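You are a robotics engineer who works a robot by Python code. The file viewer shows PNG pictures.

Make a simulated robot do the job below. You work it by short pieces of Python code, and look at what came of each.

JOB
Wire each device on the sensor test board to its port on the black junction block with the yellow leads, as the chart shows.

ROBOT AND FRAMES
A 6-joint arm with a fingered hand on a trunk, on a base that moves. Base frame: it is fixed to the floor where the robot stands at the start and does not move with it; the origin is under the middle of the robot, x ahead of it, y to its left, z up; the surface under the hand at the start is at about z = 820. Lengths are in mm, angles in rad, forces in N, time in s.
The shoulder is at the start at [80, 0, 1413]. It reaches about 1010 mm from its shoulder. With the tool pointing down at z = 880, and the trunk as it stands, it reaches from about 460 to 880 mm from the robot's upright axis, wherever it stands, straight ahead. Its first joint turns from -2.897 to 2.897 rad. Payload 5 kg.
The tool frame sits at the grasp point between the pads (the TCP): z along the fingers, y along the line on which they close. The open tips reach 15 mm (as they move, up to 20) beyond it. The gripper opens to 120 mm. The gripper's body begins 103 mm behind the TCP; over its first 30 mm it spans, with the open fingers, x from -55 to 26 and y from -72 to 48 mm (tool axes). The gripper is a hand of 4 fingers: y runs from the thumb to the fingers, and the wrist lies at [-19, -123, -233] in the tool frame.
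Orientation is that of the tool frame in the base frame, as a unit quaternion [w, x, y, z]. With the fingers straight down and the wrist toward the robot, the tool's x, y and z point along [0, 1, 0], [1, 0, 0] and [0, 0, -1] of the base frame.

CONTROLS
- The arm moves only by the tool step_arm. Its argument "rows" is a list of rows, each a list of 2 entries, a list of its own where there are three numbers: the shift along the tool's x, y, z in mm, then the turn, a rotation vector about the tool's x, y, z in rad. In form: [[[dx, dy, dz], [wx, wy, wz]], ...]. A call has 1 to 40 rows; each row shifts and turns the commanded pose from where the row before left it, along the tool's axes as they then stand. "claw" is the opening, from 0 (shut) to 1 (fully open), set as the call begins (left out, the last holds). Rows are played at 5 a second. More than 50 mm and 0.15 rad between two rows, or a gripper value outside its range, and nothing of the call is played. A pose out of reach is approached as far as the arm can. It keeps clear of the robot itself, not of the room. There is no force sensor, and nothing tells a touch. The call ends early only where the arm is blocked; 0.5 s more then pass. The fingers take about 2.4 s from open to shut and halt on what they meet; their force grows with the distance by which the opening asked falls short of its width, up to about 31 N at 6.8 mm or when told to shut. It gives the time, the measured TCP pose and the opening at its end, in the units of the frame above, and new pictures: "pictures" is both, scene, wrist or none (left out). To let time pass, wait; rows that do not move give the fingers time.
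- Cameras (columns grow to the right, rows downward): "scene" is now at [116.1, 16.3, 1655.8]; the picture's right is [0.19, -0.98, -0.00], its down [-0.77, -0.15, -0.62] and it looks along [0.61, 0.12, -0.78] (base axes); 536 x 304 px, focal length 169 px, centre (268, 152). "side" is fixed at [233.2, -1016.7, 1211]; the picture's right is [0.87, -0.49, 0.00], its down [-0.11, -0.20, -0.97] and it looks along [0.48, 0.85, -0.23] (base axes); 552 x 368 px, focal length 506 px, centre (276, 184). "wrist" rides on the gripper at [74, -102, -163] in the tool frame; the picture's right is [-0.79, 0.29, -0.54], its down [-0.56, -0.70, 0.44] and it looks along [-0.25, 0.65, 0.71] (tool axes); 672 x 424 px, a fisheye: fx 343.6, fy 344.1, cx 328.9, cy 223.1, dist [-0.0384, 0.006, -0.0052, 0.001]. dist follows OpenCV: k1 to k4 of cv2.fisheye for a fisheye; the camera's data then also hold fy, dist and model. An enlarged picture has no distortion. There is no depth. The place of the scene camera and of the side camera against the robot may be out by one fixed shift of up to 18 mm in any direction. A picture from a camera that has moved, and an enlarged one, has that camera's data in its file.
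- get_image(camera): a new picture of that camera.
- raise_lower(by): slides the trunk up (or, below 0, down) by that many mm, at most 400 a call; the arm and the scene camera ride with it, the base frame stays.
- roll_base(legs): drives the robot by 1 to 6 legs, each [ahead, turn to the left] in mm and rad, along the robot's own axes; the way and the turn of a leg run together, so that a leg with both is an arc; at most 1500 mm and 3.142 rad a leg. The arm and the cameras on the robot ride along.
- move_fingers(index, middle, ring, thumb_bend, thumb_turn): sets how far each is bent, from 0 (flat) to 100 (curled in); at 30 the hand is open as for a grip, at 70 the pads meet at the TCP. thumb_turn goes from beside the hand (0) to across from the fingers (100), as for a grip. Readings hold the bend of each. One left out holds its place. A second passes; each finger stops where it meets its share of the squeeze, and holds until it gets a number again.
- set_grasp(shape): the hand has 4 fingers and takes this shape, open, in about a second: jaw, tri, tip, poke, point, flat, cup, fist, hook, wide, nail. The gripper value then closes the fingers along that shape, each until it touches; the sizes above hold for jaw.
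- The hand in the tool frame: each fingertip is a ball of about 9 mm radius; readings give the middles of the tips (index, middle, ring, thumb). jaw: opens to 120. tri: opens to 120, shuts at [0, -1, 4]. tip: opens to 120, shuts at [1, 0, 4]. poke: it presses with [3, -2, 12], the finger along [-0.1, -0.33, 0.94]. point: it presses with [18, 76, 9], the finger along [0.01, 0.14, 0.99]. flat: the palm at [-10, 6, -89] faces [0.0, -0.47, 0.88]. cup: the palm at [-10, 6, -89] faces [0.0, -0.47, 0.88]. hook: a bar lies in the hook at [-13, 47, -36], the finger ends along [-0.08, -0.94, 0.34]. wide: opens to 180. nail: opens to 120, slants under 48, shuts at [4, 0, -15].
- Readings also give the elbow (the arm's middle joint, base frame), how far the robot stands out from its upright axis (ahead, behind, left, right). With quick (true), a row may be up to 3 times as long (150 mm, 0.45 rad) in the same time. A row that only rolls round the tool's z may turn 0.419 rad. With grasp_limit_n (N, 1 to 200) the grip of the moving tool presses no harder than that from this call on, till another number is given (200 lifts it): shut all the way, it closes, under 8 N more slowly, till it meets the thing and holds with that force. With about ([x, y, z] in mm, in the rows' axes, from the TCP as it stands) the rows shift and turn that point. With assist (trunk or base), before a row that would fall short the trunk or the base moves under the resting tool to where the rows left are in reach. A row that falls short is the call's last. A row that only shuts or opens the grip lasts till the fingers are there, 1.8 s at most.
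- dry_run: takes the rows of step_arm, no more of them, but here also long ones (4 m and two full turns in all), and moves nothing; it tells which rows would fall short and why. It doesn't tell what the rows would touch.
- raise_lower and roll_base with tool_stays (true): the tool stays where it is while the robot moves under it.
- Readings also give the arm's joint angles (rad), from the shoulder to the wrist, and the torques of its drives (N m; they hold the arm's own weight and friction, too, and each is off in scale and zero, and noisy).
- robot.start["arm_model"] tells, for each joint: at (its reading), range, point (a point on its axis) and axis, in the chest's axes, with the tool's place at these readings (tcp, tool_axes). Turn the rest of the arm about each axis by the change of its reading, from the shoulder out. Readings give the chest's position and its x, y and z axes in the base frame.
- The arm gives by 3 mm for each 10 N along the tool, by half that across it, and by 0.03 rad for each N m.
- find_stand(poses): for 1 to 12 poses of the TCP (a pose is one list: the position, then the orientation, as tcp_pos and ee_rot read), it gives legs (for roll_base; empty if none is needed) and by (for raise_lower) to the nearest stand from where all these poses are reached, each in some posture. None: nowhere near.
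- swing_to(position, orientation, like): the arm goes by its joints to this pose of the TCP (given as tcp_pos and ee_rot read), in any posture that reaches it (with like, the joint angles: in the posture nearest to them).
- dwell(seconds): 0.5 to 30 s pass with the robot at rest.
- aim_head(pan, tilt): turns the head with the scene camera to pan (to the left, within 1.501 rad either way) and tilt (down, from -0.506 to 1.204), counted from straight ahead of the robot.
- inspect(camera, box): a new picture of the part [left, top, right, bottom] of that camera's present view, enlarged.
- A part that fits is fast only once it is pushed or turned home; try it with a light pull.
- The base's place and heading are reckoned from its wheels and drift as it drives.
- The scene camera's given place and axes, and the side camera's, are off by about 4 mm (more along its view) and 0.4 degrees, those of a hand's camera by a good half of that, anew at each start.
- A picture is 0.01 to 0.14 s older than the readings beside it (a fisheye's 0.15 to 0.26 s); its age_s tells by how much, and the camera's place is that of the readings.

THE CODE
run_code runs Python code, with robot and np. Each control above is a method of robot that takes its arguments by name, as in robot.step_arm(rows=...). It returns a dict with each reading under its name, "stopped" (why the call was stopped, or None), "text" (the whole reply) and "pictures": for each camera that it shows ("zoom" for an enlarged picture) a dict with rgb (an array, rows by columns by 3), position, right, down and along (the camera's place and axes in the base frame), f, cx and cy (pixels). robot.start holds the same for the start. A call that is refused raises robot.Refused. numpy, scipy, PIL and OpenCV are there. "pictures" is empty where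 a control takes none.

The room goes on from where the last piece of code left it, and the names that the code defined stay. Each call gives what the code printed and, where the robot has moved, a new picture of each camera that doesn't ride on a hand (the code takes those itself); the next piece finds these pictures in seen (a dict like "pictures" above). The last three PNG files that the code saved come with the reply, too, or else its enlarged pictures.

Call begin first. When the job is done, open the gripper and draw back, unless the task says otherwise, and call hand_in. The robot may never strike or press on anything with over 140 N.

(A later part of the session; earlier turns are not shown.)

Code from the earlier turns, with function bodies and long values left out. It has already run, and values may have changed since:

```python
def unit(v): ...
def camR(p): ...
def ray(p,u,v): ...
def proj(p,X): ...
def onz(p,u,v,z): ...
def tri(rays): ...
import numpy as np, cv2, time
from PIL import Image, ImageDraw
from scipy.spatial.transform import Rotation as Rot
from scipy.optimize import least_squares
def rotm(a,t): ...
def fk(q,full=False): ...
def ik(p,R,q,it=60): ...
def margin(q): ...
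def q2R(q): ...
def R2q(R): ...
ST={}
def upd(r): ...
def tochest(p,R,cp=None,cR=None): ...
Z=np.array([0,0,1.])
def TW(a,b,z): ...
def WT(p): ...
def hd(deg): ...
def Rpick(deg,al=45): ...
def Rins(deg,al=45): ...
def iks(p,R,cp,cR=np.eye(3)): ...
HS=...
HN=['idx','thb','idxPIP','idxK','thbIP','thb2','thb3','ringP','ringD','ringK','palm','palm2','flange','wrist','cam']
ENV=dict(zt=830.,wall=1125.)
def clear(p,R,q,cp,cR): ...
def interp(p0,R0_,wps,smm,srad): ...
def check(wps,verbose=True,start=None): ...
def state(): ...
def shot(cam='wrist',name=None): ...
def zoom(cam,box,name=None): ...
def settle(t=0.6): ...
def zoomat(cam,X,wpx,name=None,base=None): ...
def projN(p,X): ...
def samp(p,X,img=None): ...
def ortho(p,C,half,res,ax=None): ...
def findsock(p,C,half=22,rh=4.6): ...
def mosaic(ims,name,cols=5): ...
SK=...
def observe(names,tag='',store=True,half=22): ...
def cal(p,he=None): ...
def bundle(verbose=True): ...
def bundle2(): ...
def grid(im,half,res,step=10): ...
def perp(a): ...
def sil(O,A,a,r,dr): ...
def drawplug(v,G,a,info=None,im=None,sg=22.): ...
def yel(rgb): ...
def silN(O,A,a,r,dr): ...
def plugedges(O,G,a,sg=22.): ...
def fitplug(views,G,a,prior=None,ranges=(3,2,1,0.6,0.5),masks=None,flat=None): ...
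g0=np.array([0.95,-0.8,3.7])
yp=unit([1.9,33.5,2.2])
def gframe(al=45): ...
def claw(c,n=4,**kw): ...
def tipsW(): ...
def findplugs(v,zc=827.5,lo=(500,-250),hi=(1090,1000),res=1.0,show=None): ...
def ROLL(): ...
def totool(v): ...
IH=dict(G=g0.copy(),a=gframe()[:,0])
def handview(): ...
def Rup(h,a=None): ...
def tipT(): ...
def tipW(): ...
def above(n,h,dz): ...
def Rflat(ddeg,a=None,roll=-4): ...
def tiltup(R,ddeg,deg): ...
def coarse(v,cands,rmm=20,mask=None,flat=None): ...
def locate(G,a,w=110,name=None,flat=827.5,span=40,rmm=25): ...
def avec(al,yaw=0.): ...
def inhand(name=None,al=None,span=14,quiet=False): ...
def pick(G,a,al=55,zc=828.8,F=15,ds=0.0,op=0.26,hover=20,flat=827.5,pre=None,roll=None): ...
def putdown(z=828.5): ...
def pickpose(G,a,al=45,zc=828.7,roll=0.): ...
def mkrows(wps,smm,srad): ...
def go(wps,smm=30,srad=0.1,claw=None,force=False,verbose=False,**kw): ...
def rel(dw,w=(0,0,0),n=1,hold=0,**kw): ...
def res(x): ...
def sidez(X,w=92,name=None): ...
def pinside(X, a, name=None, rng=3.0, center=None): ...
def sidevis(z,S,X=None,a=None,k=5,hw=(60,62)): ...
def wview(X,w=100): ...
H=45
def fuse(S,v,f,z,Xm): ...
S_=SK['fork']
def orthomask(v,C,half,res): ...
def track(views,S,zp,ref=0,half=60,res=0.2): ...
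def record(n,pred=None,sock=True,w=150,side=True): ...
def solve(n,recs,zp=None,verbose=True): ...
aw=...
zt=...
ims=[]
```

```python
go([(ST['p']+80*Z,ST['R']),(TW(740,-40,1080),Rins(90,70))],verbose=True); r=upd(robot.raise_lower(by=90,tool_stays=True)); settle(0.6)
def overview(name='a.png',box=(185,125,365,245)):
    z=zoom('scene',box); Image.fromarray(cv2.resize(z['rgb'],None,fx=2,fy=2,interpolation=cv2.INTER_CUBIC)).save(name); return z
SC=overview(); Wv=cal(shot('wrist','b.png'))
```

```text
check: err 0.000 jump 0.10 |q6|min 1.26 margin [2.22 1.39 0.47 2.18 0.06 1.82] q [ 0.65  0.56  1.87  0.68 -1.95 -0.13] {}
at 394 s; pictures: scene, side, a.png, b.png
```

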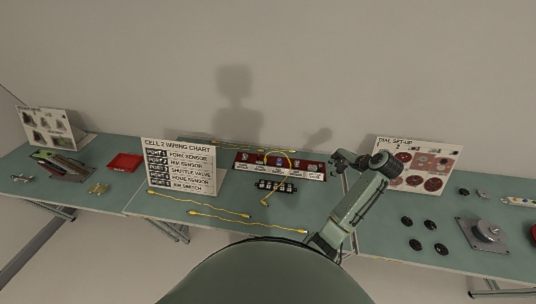

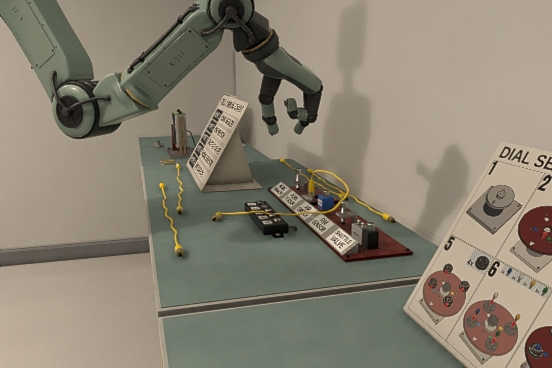

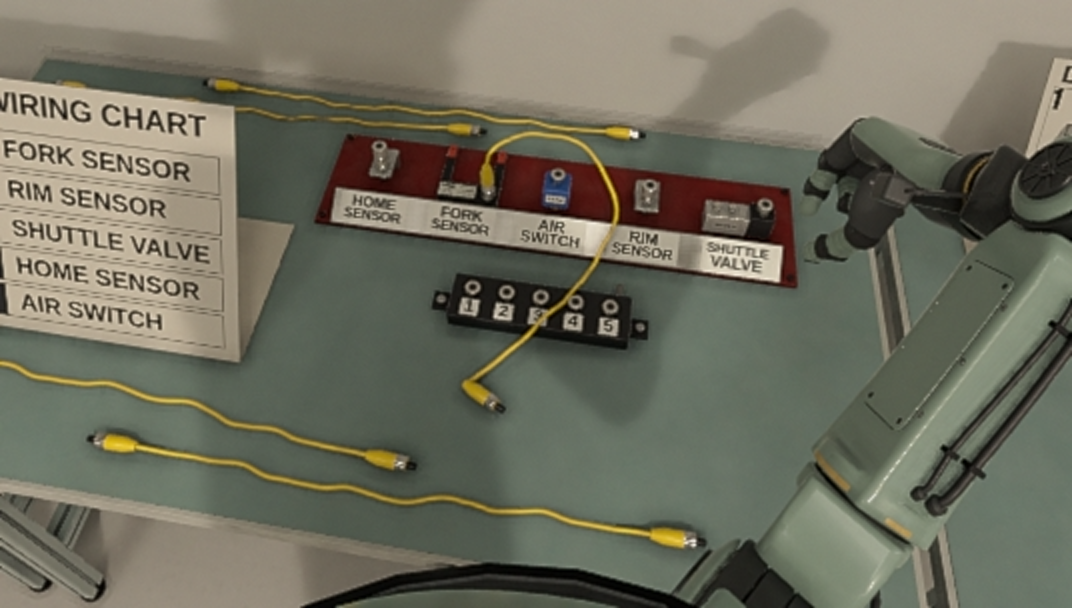

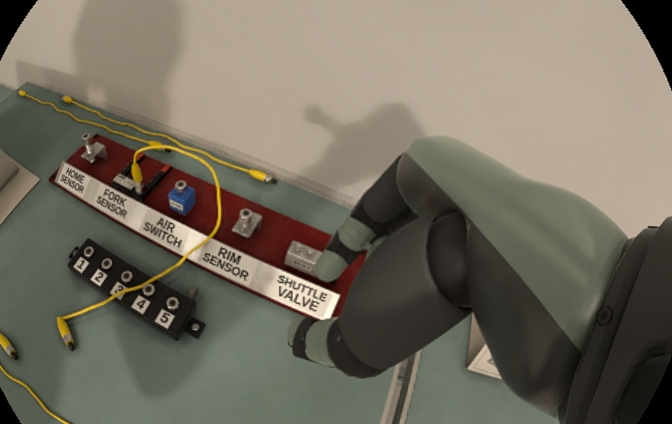

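```python
PLUGGED=['fork']
def segd(p,a,b):
    t=np.clip((p-a)@(b-a)/((b-a)@(b-a)),0,1); return np.linalg.norm(p-a-t*(b-a))
def prism(c,tri_,lo,hi):
    p=np.array([c[0],c[2]]); T=[np.array(t,float) for t in tri_]
    cr=[(T[(i+1)%3]-T[i])[0]*(p-T[i])[1]-(T[(i+1)%3]-T[i])[1]*(p-T[i])[0] for i in range(3)]
    d=0 if (min(cr)>=0 or max(cr)<=0) else min(segd(p,T[i],T[(i+1)%3]) for i in range(3))
    return np.hypot(d,max(0,lo-c[1],c[1]-hi))
BOX=dict(wedge=([848,-70,800],[895,490,860]),board=([848,-75,800],[1000,495,830]),block=([735,95,800],[795,310,848]),airb=([905,180,800],[945,218,875]),shutb=([900,-70,800],[940,15,870]),homeb=([912,412,800],[965,440,865]),rimb=([905,73,800],[960,100,858]))
def clear(p,R,q,cp,cR):
    C=[(n,WT(p+R@s[:3]),s[3]) for n,s in zip(HN,HS)]
    _,_,ps,_=fk(q,True); el=cp+cR@ps[2]; wr=cp+cR@ps[4]
    C+=[('elbow',WT(el),70),('fore',WT(.5*el+.5*wr),55),('fore2',WT(.25*el+.75*wr),55)]
    out={}; SKt={k:WT(v) for k,v in SK.items()}
    def put(k,d,n):
        if k not in out or d<out[k][0]: out[k]=(round(float(d)),n)
    for n,c,r in C:
        put('table',np.hypot(max(0,505-c[0]),max(0,c[2]-ENV['zt']))-r,n); put('wall',ENV['wall']-c[0]-r,n)
        put('chart',prism(c,[(645,815),(808,1092),(852,815)],526,975)-r,n); put('dial',prism(c,[(840,815),(1003,1102),(1080,815)],-800,-285)-r,n)
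        for k,(lo,hi) in BOX.items(): put('parts',np.linalg.norm(c-np.clip(c,lo,hi))-r,k+':'+n)
        for k,s in SKt.items():
            top=s[2]+(45 if k in PLUGGED else 0); put('sock',np.hypot(max(0,np.hypot(*(c-s)[:2])-8.5),max(0,c[2]-top))-r,k+':'+n)
    return out
G=TW(658,253,827.5); p,R=pickpose(G,hd(-122),al=50,roll=-4)
go([(TW(680,150,1030),Rpick(-110,15)),(p+60*Z,R)],verbose=True); settle(0.6)
G,a,im,_=locate(G,hd(-122),name='a.png',w=130); p,R=pickpose(G,a,al=55,roll=-4); check([(p+20*Z,R),(p,R)]);
```

```text
check: err 0.000 jump 0.16 |q6|min 1.72 margin [2.24 1.25 0.36 1.86 0.13 2.31] q [-0.63  0.34  1.21 -1.   -1.88  0.7 ] {'table': (59, 'idx'), 'parts': (55, 'block:idxPIP')}
plug [656.8 252.8 828.4] dir -117.8 sc 76 [5, 10, 18, 18, 21, 8] 0.043
check: err 0.000 jump 0.10 |q6|min 1.75 margin [2.21 1.5  0.88 1.83 0.17 2.19] q [-0.65  0.38  0.92 -1.02 -1.75  0.82] {'table': (-1, 'idx'), 'chart': (47, 'cam'), 'parts': (13, 'block:idxPIP'), 'sock': (36, 'p1:idxK')}
at 398 s; pictures: scene, side, a.png
```

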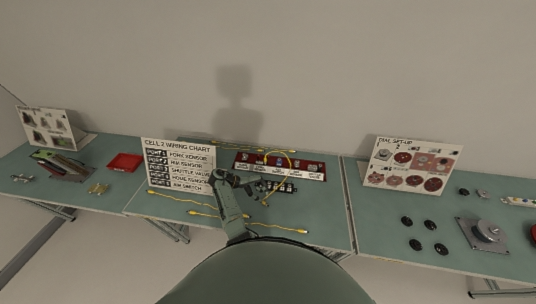

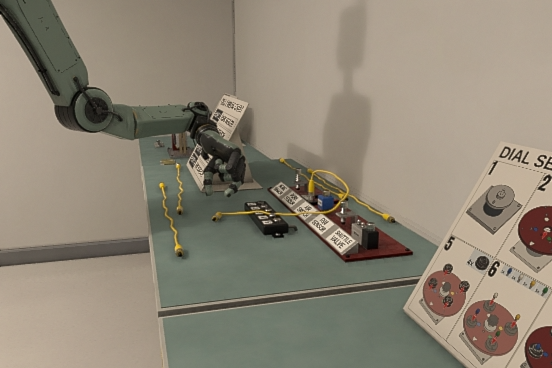

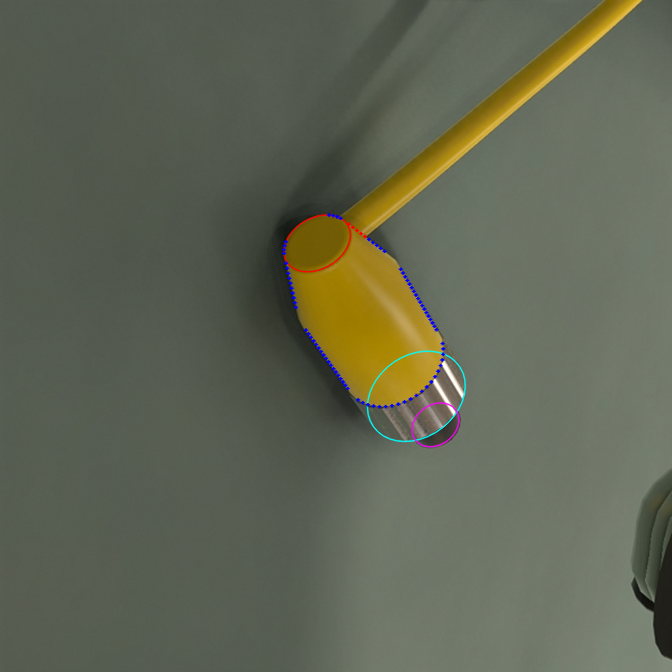

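```python
ims=pick(G,a); mosaic([cv2.resize(i,None,fx=.7,fy=.7) for i in ims],'a.png',3); sidez(ST['p'],name='b.png');
```

```text
plug [656.1 254.8 827.2] dir -117.1 sc 76 [8, 10, 18, 18, 21, 7] 0.03
down [[678.3, 242.7, 828.2], [632.6, 264.9, 829.3]] [0.23, 18.25, 1.18, 6.31, -0.93, -1.14, -0.12]
inhand G [4.95 0.02 3.36] rel g0 (along,y,up) [-2.7  1.  -2.9] alpha 52.5 yaw 13.1 [10, 10, 18, 13, 2, 7] 0.025 open 10.0
inhand G [4.67 0.32 3.1 ] rel g0 (along,y,up) [-2.7  1.3 -2.5] alpha 53.0 yaw 11.9 [10, 10, 18, 14, 2, 7] 0.02 open 10.4
at 410 s; pictures: scene, side, a.png, b.png
```

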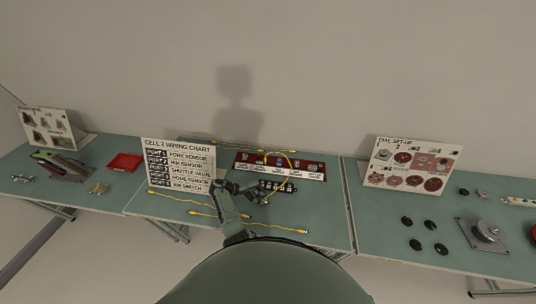

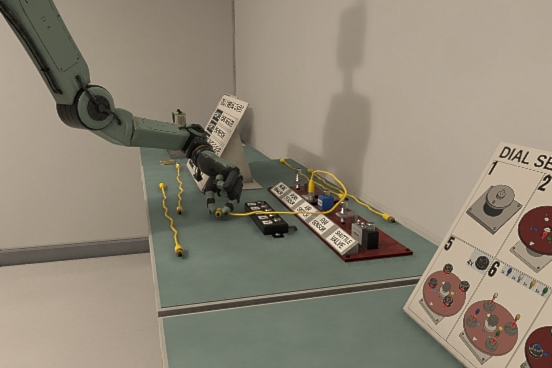

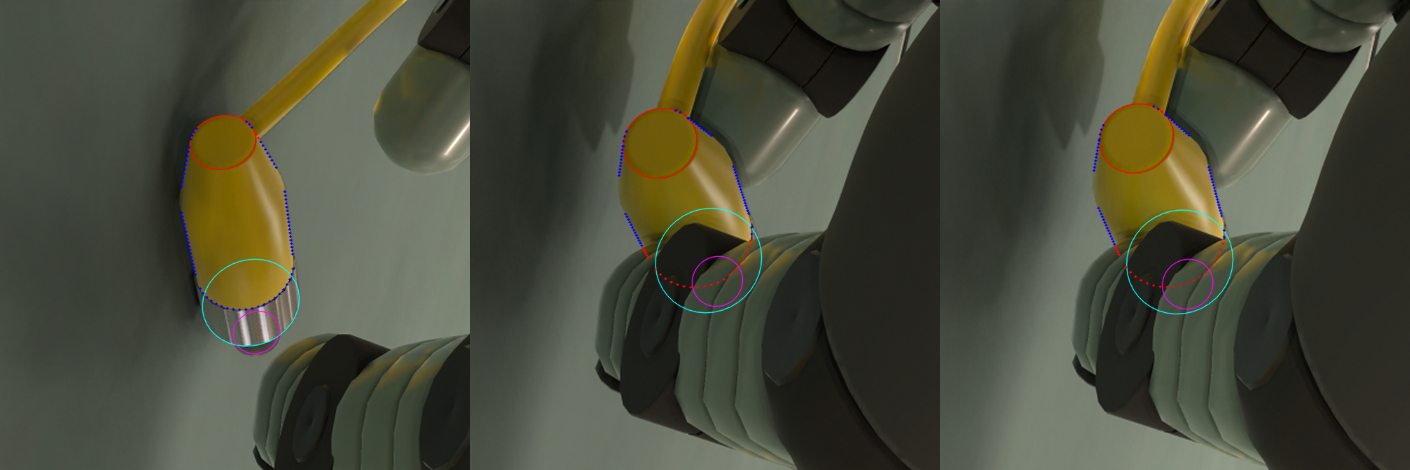

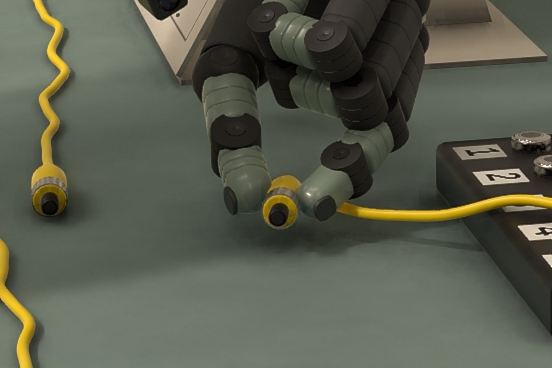

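```python
Rc=ST['R'].copy()
go([(TW(640,270,950),Rc),(TW(610,380,1080),tiltup(Rc,-117,10)),(TW(620,480,1090),tiltup(Rc,-117,10))],smm=10,srad=0.05,verbose=True); settle(1); inhand(); overview('a.png',(170,100,350,220));
```

```text
check: err 0.000 jump 0.11 |q6|min 1.81 margin [ 1.88  1.35  0.79  1.51 -0.27  2.28] q [-0.98  0.81  0.83 -1.18 -2.27  0.49] {'table': (30, 'idx'), 'chart': (54, 'cam'), 'parts': (31, 'block:idxPIP'), 'sock': (55, 'p1:idxPIP')}
check: err 0.000 jump 0.11 |q6|min 1.81 margin [ 1.88  1.35  0.79  1.51 -0.27  2.28] q [-0.98  0.81  0.83 -1.18 -2.27  0.49] {'table': (30, 'idx'), 'chart': (54, 'cam'), 'parts': (31, 'block:idxPIP'), 'sock': (55, 'p1:idxPIP')}
Traceback (most recent call last):
  File "code69", line 3, in <module>
    go([(TW(640,270,950),Rc),(TW(610,380,1080),tiltup(Rc,-117,10)),(TW(620,480,1090),tiltup(Rc,-117,10))],smm=10,srad=0.05,verbose=True); settle(1); inhand(); overview('a.png',(170,100,350,220));
    ~~^^^^^^^^^^^^^^^^^^^^^^^^^^^^^^^^^^^^^^^^^^^^^^^^^^^^^^^^^^^^^^^^^^^^^^^^^^^^^^^^^^^^^^^^^^^^^^^^^^^^^^^^^^^^^^^^^^^^^^^^^^^^^^^^^^
  File "code55", line 7, in go
    check(wps); raise RuntimeError('path refused by my check')
                ^^^^^^^^^^^^^^^^^^^^^^^^^^^^^^^^^^^^^^^^^^^^^^
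RuntimeError: path refused by my check
at 410 s; pictures: none, as the robot has not moved
```

```python
def yawR(R,deg): return rotm(Z,np.radians(deg))@R
Rd=yawR(Rc,45)
go([(TW(645,265,920),yawR(Rc,12)),(TW(620,380,1060),tiltup(Rd,-72,10)),(TW(630,490,1080),tiltup(yawR(Rc,55),-62,10))],smm=10,srad=0.05,verbose=True); settle(1); inhand(); overview('a.png',(170,100,350,220));
```

```text
check: err 0.000 jump 0.14 |q6|min 1.65 margin [1.71 1.29 0.72 1.6  0.21 2.32] q [-1.15  0.3   1.69 -1.23 -1.65 -0.13] {'table': (31, 'idx'), 'parts': (32, 'block:idxPIP'), 'sock': (56, 'p1:idxPIP')}
inhand G [4.67 0.49 3.28] rel g0 (along,y,up) [-2.6  1.5 -2.6] alpha 52.5 yaw 10.7 [10, 3, 18, 14, 1, 6] 0.03 open 10.3
at 419 s; pictures: scene, side, a.png
```

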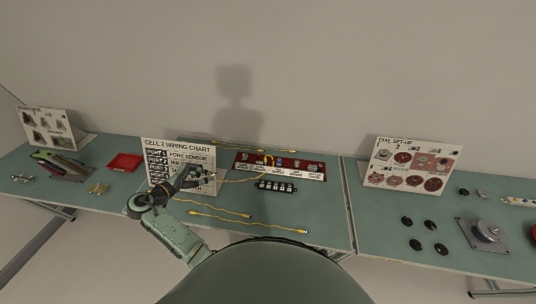

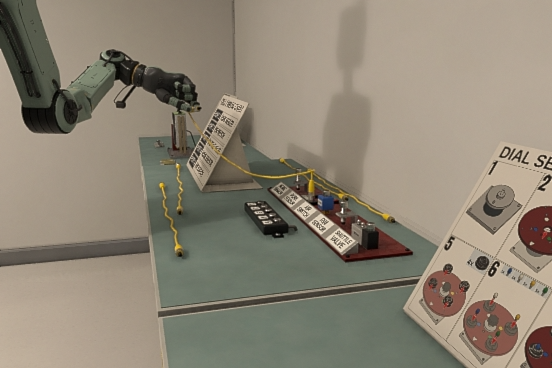

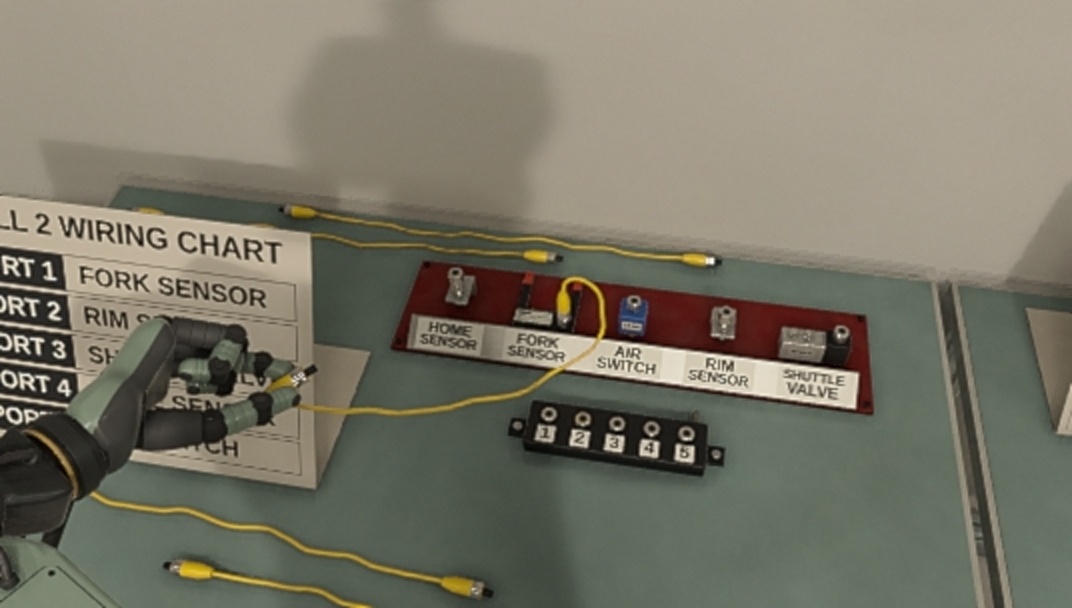

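```python
R_=ST['R'].copy()
go([(TW(620,520,1140),R_)],smm=8,verbose=True); settle(0.6); za=zoom('scene',[170,100,350,220])
Rp=Rflat(-100)
go([(TW(650,490,1000),tiltup(yawR(Rc,50),-67,5)),(TW(650,400,920),Rflat(-85)),(TW(655,270,880),Rp)],smm=10,srad=0.05,verbose=True); settle(1); inhand(); zb=zoom('scene',[170,100,350,220]); mosaic([za['rgb'],zb['rgb']],'a.png',2); zoom('side',[170,130,370,263],'b.png');
```

```text
check: err 0.000 jump 0.03 |q6|min 1.67 margin [1.67 1.48 0.85 1.6  0.28 2.76] q [-1.19  0.4   1.71 -1.26 -1.73 -0.24] {}
check: err 0.000 jump 0.06 |q6|min 1.60 margin [1.68 1.42 0.88 1.61 0.21 2.39] q [-0.7   0.27  1.26 -1.05 -1.78  0.62] {'table': (47, 'idx'), 'chart': (33, 'idxK'), 'parts': (46, 'block:idxPIP')}
inhand G [4.93 0.51 3.52] rel g0 (along,y,up) [-2.6  1.5 -2.9] alpha 51.9 yaw 9.5 [10, 10, 18, 13, 0, 4] 0.019 open 9.0
at 432 s; pictures: scene, side, a.png, b.png
```

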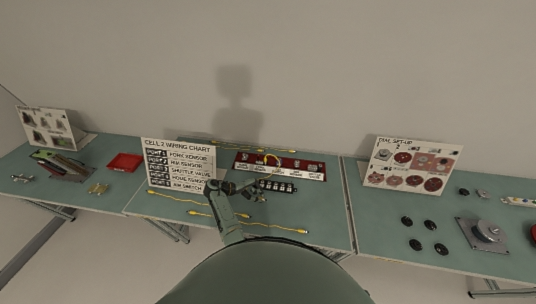

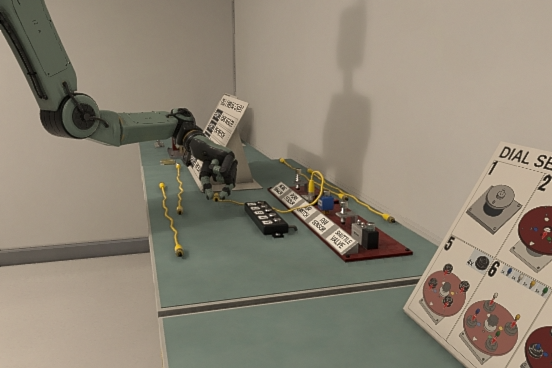

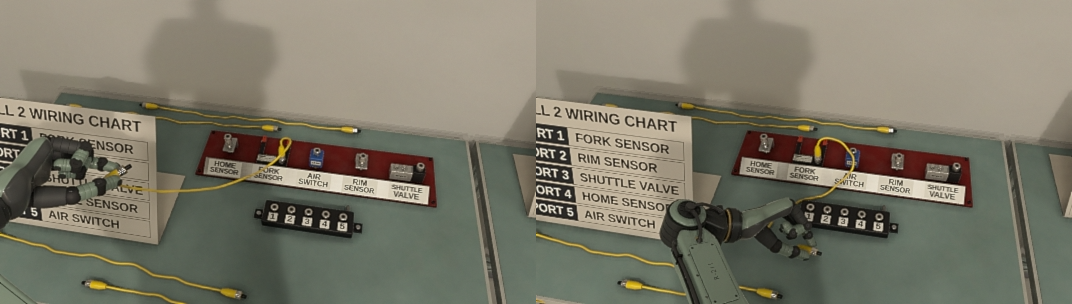

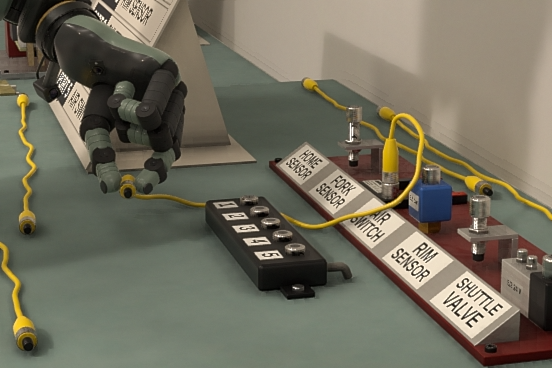

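```python
Gw=ST['p']+ST['R']@IH['G']; aw=ST['R']@IH['a']
putdown(); settle(0.6)
G,a,im,_=locate(Gw,unit([aw[0],aw[1],0]),name='b.png',w=130); p,R=pickpose(G,a,al=55,roll=-4); check([(p+20*Z,R),(p,R)]);
```

```text
plug [641.1 269.3 827.3] dir -101.7 sc 80 [10, 10, 18, 18, 21, 8] 0.036
check: err 0.000 jump 0.08 |q6|min 1.64 margin [2.11 1.34 1.14 1.78 0.26 2.34] q [-0.75  0.21  1.18 -1.08 -1.64  0.66] {'table': (-1, 'idx'), 'parts': (35, 'block:idxPIP')}
at 439 s; pictures: scene, side, b.png
```

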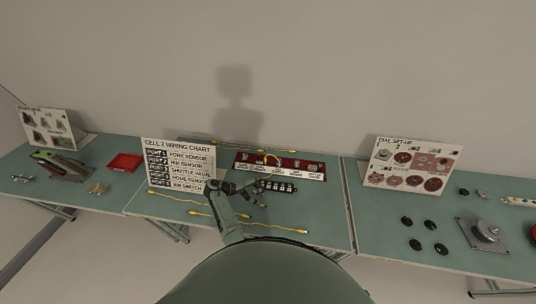

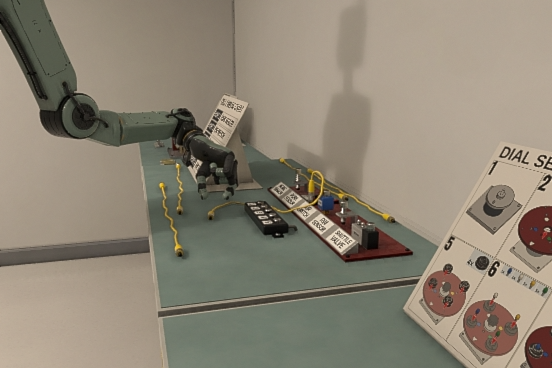

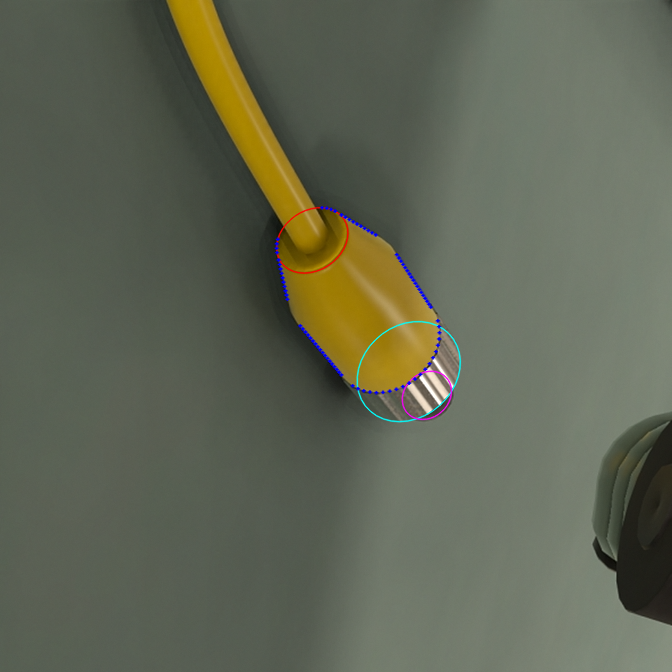

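```python
ims=pick(G,a)
H=65; p,R=above('p1',H,40); pS=p-38*hd(H)
go([(TW(660,300,940),Rpick(-100,30)),(TW(690,310,990),Rins(80,80)),(pS+40*Z,R),(pS,R)],smm=12,srad=0.05,verbose=True); settle(0.8); inhand(); shot('wrist','a.png'); sidez(SK['p1']+20*Z,name='b.png');
```

```text
plug [641.6 270.5 826.3] dir -101.1 sc 79 [10, 9, 18, 18, 21, 8] 0.031
down [[668.1, 265.7, 829.0], [618.4, 274.8, 830.0]] [-0.74, 15.62, 0.88, 7.64, -1.03, -0.34, 0.13]
inhand G [ 2.75 -2.16  6.58] rel g0 (along,y,up) [ 1.3 -1.1 -3.2] alpha 54.3 yaw 0.7 [10, 10, 10, 10, 0, 8] 0.029 open 2.8
inhand G [ 3.22 -2.39  6.16] rel g0 (along,y,up) [ 0.7 -1.3 -3.4] alpha 54.6 yaw 1.7 [10, 10, 10, 10, 0, 8] 0.025 open 2.7
check: err 0.000 jump 0.12 |q6|min 0.96 margin [2.12 1.1  0.44 1.82 0.31 2.27] q [-0.02 -0.05  1.86  0.12 -0.96  0.72] {'table': (27, 'idx'), 'parts': (42, 'block:idxPIP')}
inhand G [ 3.76 -2.02  6.41] rel g0 (along,y,up) [ 0.4 -0.9 -4. ] alpha 51.8 yaw -0.1 [9, 0, 12, 11, 0, 7] 0.055 open 0.9
at 460 s; pictures: scene, side, a.png, b.png
```

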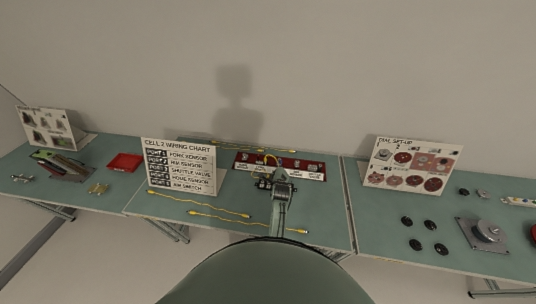

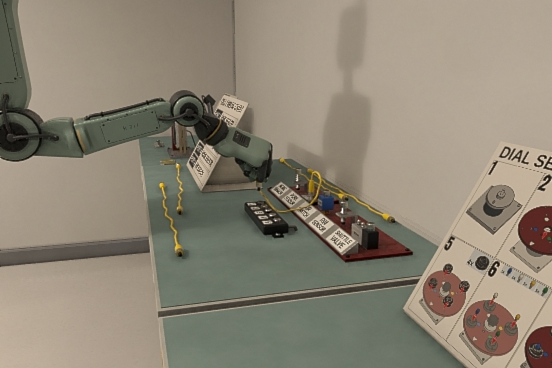

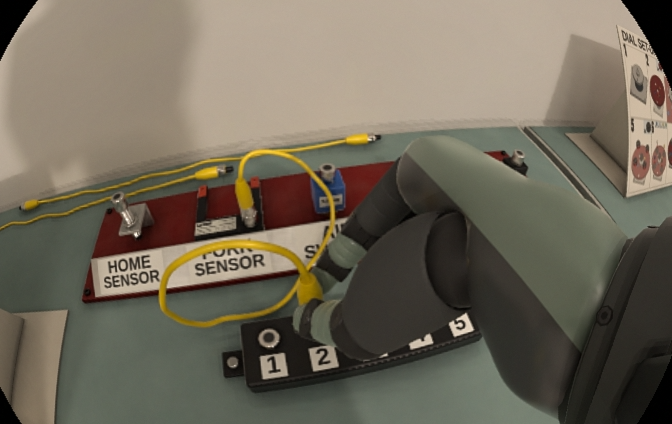

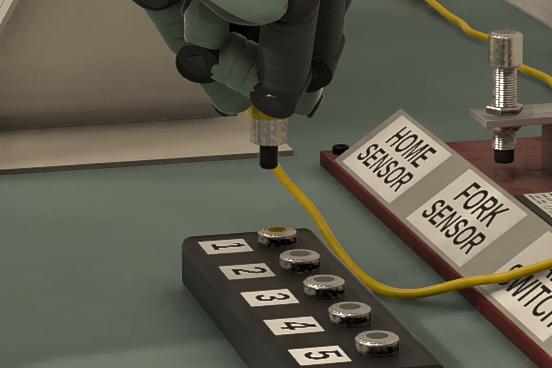

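```python
CMD=np.zeros(3)
def rel(dw,w=(0,0,0),n=1,hold=0,warn=True,**kw):
    global CMD
    R=ST['R']; p0=ST['p'].copy(); rows=[]; d=np.array(dw,float)/n; wv=np.array(w,float)/n
    for i in range(n):
        rows.append([(R.T@d).tolist(),(R.T@wv).tolist()]); R=Rot.from_rotvec(wv).as_matrix()@R
    rows+=[[[0,0,0],[0,0,0]]]*hold
    r=upd(robot.step_arm(rows=rows,**kw)); CMD=CMD+np.array(dw,float)
    if r['stopped'] or 'short' in r['text']: print('STOPPED/SHORT',r['text']); raise RuntimeError('short')
    err=np.linalg.norm(ST['p']-p0-np.array(dw))
    if err>6 and warn: print('WARNING rel error',round(err,1))
    return r
_record=record
def record(n,pred=None,**k):
    r=_record(n,pred,**k); r['cmd']=CMD.copy(); r['ih']=drawplug(IH['v'],IH['G'],IH['a']); r['tipT']=tipT(); return r
def solve(n,recs,zp=None,verbose=True):
    S=SK[n]; zp=S[2]-(6 if n[0]=='p' else 12) if zp is None else zp; K=len(recs)
    ref=max([k for k in range(K) if recs[k]['f'] is not None] or [0])
    obs,P0,vis=track([r['v'] for r in recs],S,zp,ref)
    cnt=np.bincount([o[1] for o in obs],minlength=len(P0)) if obs else np.zeros(0); obs=[o for o in obs if cnt[o[1]]>=2]; js=sorted({o[1] for o in obs})
    ki=np.array([o[0] for o in obs],int); ji=np.array([js.index(o[1]) for o in obs],int); D=np.array([o[2] for o in obs]).reshape(-1,3); P0=P0[js] if js else np.zeros((0,3))
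    O0=np.array([r['v']['position'] for r in recs]); wt=np.array([max(1,sum(r['nfit'])-25)**2*(0.3 if min(r['nfit'][:4])<4 else 1) for r in recs],float)
    tm=(np.array([r['tipT'] for r in recs])*wt[:,None]).sum(0)/wt.sum()
    T0s=np.array([r['p']+r['R']@tm for r in recs]); dts=np.array([unit(t-o) for t,o in zip(T0s,O0)]); cm=np.array([r['cmd'] for r in recs])
    def parts(x):
        c=x[:3*K].reshape(K,3); w=x[3*K:6*K].reshape(K,3)*0.001; dep=x[6*K]; b=x[6*K+1:6*K+4]; P=P0+x[6*K+4:].reshape(-1,3)
        O=O0+c; T=O+(T0s-O0)+np.cross(w,T0s-O0)+dts*dep+np.array([r['R']@b for r in recs])
        return c,w,dep,b,P,O,T
    def res(x):
        c,w,dep,b,P,O,T=parts(x); out=[c.ravel()/1.5,w.ravel()/0.003,[dep/1.0],(b-BIAS)/0.35,(P[:,2]-zp)/20,(np.diff(T,axis=0)-np.diff(cm,axis=0)).ravel()/0.6]
        if len(obs):
            d=D+np.cross(w[ki],D); e=np.cross(P[ji]-O[ki],d)/0.06; m=np.linalg.norm(e,axis=1,keepdims=True)+1e-9; out.append((e/m*1.5*np.sqrt(np.log1p((m/1.5)**2))).ravel())
        for k,r in enumerate(recs):
            if r['f'] is not None:
                d=unit(r['f']['X']-O0[k]); out.append(np.cross(S-O[k],d+np.cross(w[k],d))/0.05)
            if r['side'] is not None:
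                e=np.cross(T[k]-r['side'][0],r['side'][1])/0.2; m=np.linalg.norm(e)+1e-9; out.append(e/m*2.5*np.sqrt(np.log1p((m/2.5)**2)))
        return np.concatenate(out)
    s=least_squares(res,np.zeros(6*K+4+3*len(js)),max_nfev=30); c,w,dep,b,P,O,T=parts(s.x)
    if verbose:
        for k,r in enumerate(recs): print(k,'tip-S',np.round(WT(T[k]-S),2),'cmd',np.round(WT(cm[k]-cm[-1]+T[-1]-S),1),'sock',r['f'] is not None,'side %.2f'%r.get('sc',0),'res %.2f'%(np.linalg.norm(np.cross(T[k]-r['side'][0],r['side'][1])) if r['side'] else -1),'feat',int((ki==k).sum()),'al %.1f'%r['al'],r['nfit'],'dtip',np.round(r['tipT']-tm,1),'axis',np.round(WT(r['aw'])[:2],3))
        print('  bias',np.round(b,2),'depth %.2f'%dep,'cost/obs %.2f'%(2*s.cost/max(1,len(obs))))
    return T[-1],vis
BIAS=np.array([0.1,0.4,0.2])
AL={}
def align(n,H,back=(40,25),up=(15,10),dirn=None):
    S=SK[n]; inhand(quiet=True); p,R=above(n,H,0); u=-hd(H) if dirn is None else hd(dirn)
    go((p+back[0]*u+up[0]*Z,R),smm=8,srad=0.03); settle(0.8); recs=[record(n)]
    rel((back[1]-back[0])*u+(up[1]-up[0])*Z,n=4); settle(0.8); recs.append(record(n)); T,vis=solve(n,recs,verbose=False)
    if all(r['f'] is None for r in recs): mosaic(vis,'a.png',2); raise RuntimeError('socket not seen')
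    rel(S+3.5*Z-T,n=6); settle(0.8); recs.append(record(n,S+3.5*Z,sock=False)); T,vis=solve(n,recs)
    AL.update(n=n,H=H,T=T,recs=recs,aw=recs[-1]['aw'])
    r=recs[-1]; mosaic([vis[1],vis[2],sidevis(r['z'],S,r['Xm'],r['aw']),cv2.resize(r['ih'],None,fx=.9,fy=.9)],'a.png',2)
align('p1',H)
```

```text
0 tip-S [-13.72 -36.9   13.9 ] cmd [-13.4 -35.9  13.7] sock True side 0.91 res 0.10 feat 18 al 53.0 [9, 10, 11, 10, 0, 8] dtip [ 0.   0.  -0.1] axis [0.014 0.022]
1 tip-S [ -6.88 -22.23   9.08] cmd [ -7.1 -22.3   8.7] sock True side 0.92 res 0.05 feat 18 al 53.1 [9, 10, 11, 8, 0, 8] dtip [ 0.  -0.   0.1] axis [0.013 0.023]
2 tip-S [-0.24 -0.07  3.05] cmd [-0.2 -0.1  3.1] sock False side 0.92 res 0.06 feat 11 al 53.0 [9, 10, 11, 9, 0, 8] dtip [-0. -0.  0.] axis [0.013 0.022]
  bias [0.15 0.66 0.24] depth 1.00 cost/obs 0.67
at 466 s; pictures: scene, side, a.png
```

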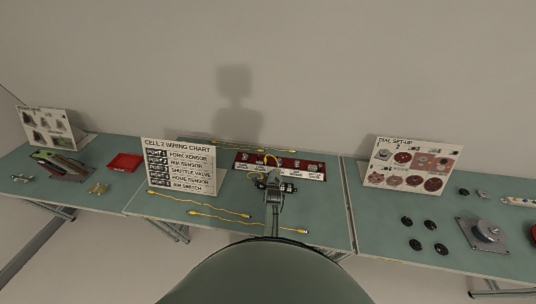

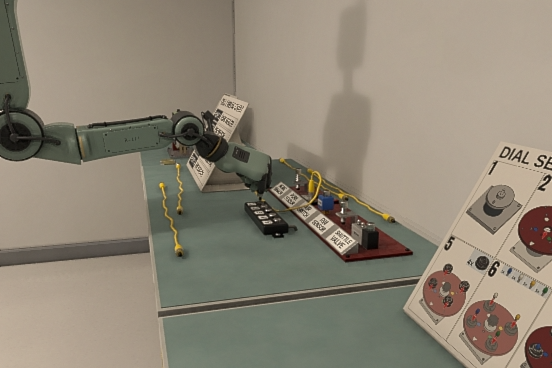

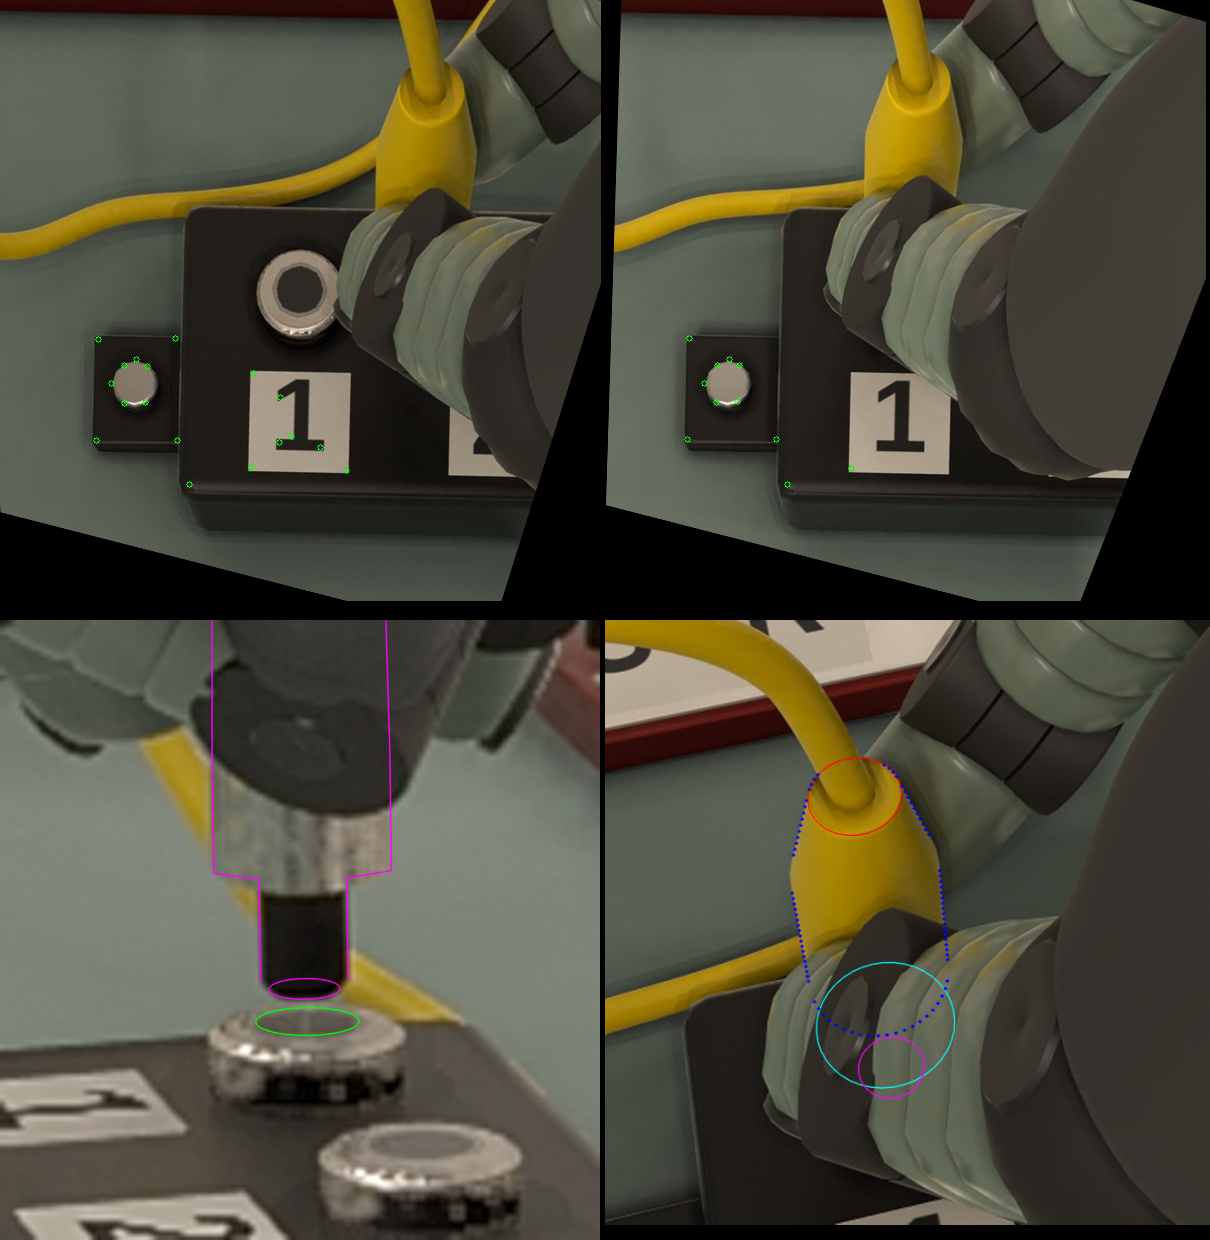

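```python
def snap(k=3): 
    S=SK[AL['n']]; return sidevis(sidez(S),S,None,None,k=k)
def step(to,ims,n=None,fit=True):
    dz=to-AL['z']; rel(dz*Z,n=n or max(2,int(abs(dz)/1.2)),warn=False); settle(0.6); AL['z']=to
    if fit: inhand(span=6,quiet=True)
    F=gframe(IH['al']); print('cmd %.1f'%to,'dz read %.1f'%(ST['p'][2]-AL['p0'][2]+AL['z0']),'tq',np.round(np.array(ST['joint torques'])[[1,3,5]]-AL['tq0'],1),'ih',np.round(F.T@(IH['G']-g0),1),'al %.1f yaw %.1f'%(IH['al'],np.degrees(np.arcsin(IH['a']@yp))))
    im=snap(); cv2.putText(im,'%.1f'%to,(3,18),0,0.6,(0,255,0),1); ims.append(im)
def enter(levels=(-0.5,-3,-6)):
    S=SK[AL['n']]; d=S-AL['T']; AL['z']=AL['z0']=-d[2]; d[2]=0
    rel(d); settle(0.5); AL['p0']=ST['p'].copy(); AL['tq0']=np.array(ST['joint torques'])[[1,3,5]]; ims=[snap()]
    for l in levels: step(l,ims)
    mosaic(ims,'a.png',4)
enter()
```

```text
cmd -0.5 dz read 0.3 tq [-0.1 -0.2  0. ] ih [ 0.8 -1.  -4. ] al 53.0 yaw 0.1
cmd -3.0 dz read -2.4 tq [-1.7 -0.7 -0.5] ih [ 0.5 -1.1 -4. ] al 53.0 yaw -0.0
cmd -6.0 dz read -4.7 tq [-1.5 -1.1 -0.8] ih [-0.4 -0.5 -4.1] al 53.9 yaw 0.1
at 471 s; pictures: scene, side, a.png
```

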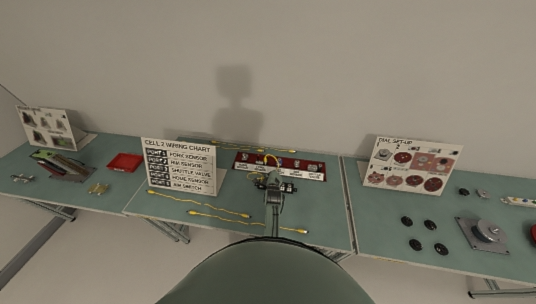

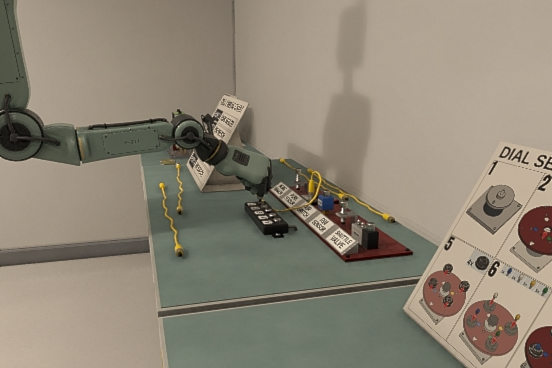

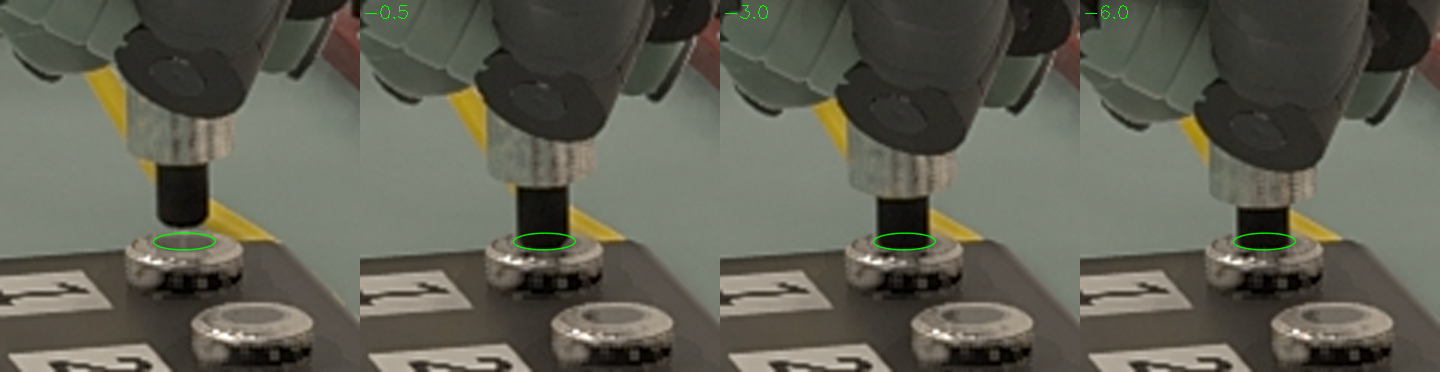

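```python
ims=[]
for l in (-10,-14,-17.5,-20.5): step(l,ims)
mosaic(ims,'a.png',4)
```

```text
cmd -10.0 dz read -5.2 tq [-2.7 -2.5 -1.2] ih [-0.5 -0.4 -4.2] al 53.2 yaw -0.5
cmd -14.0 dz read -7.6 tq [-4.8 -4.5 -2.1] ih [-0.9 -0.4 -4.4] al 52.2 yaw -2.2
cmd -17.5 dz read -11.6 tq [-3.8 -4.6 -2.1] ih [-1.2 -0.6 -4.6] al 51.0 yaw -4.1
cmd -20.5 dz read -13.3 tq [-6.6 -5.8 -3. ] ih [-1.4 -0.6 -4.7] al 51.3 yaw -3.3
at 477 s; pictures: scene, side, a.png
```

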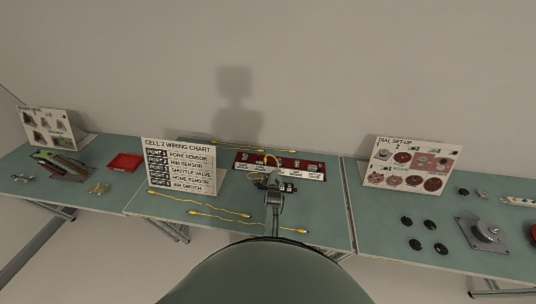

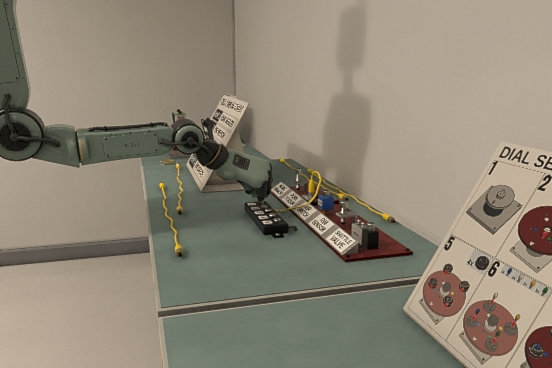

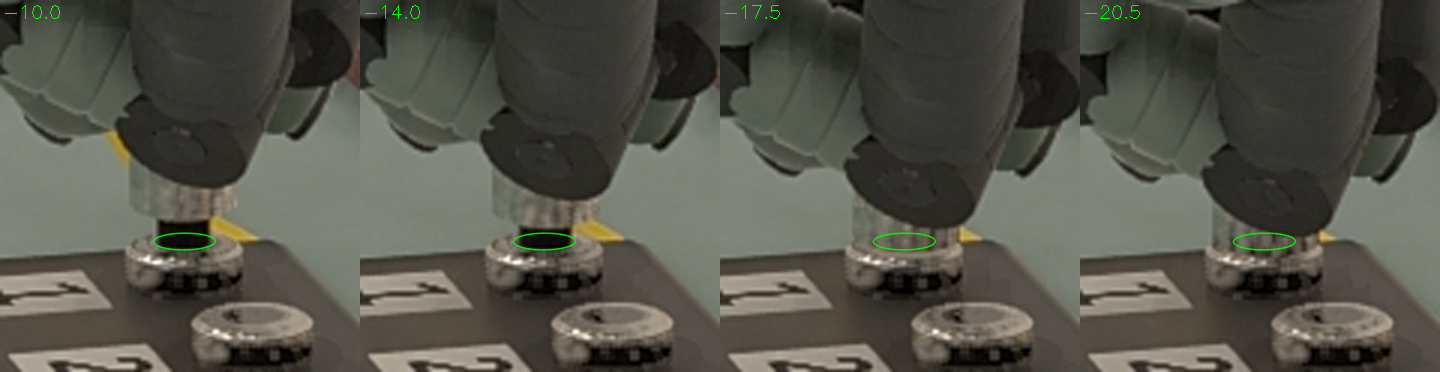

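```python
def finish(op=0.22,pull=-9.5,push=-18.5,neutral=-13.,back=None):
    ims=[]; step(pull,ims); step(push,ims); step(neutral,ims,fit=False)
    claw(op,n=6,grasp_limit_n=6); settle(0.5); H=AL['H']; u=-hd(H) if back is None else hd(back)
    rel(25*u+12*Z,n=5); rel(35*u+60*Z,n=6); settle(0.5); ims.append(snap()); mosaic(ims,'a.png',4); PLUGGED.append(AL['n'])
finish()
go([(ST['p']+80*Z,ST['R']),(TW(740,-40,1080),Rins(90,70))]); settle(0.6); SC=overview('b.png'); Wv=cal(shot('wrist','c.png'))
```

```text
cmd -9.5 dz read -11.1 tq [4.  2.8 1.5] ih [ 0.6 -0.8 -3.8] al 51.3 yaw 0.1
cmd -18.5 dz read -11.5 tq [-2.  -2.7 -1.2] ih [-0.7 -1.  -4.8] al 50.3 yaw -3.0
cmd -13.0 dz read -11.6 tq [-0.8 -0.7 -0.6] ih [-0.7 -1.  -4.8] al 50.3 yaw -3.0
at 493 s; pictures: scene, side, a.png, b.png, c.png
```

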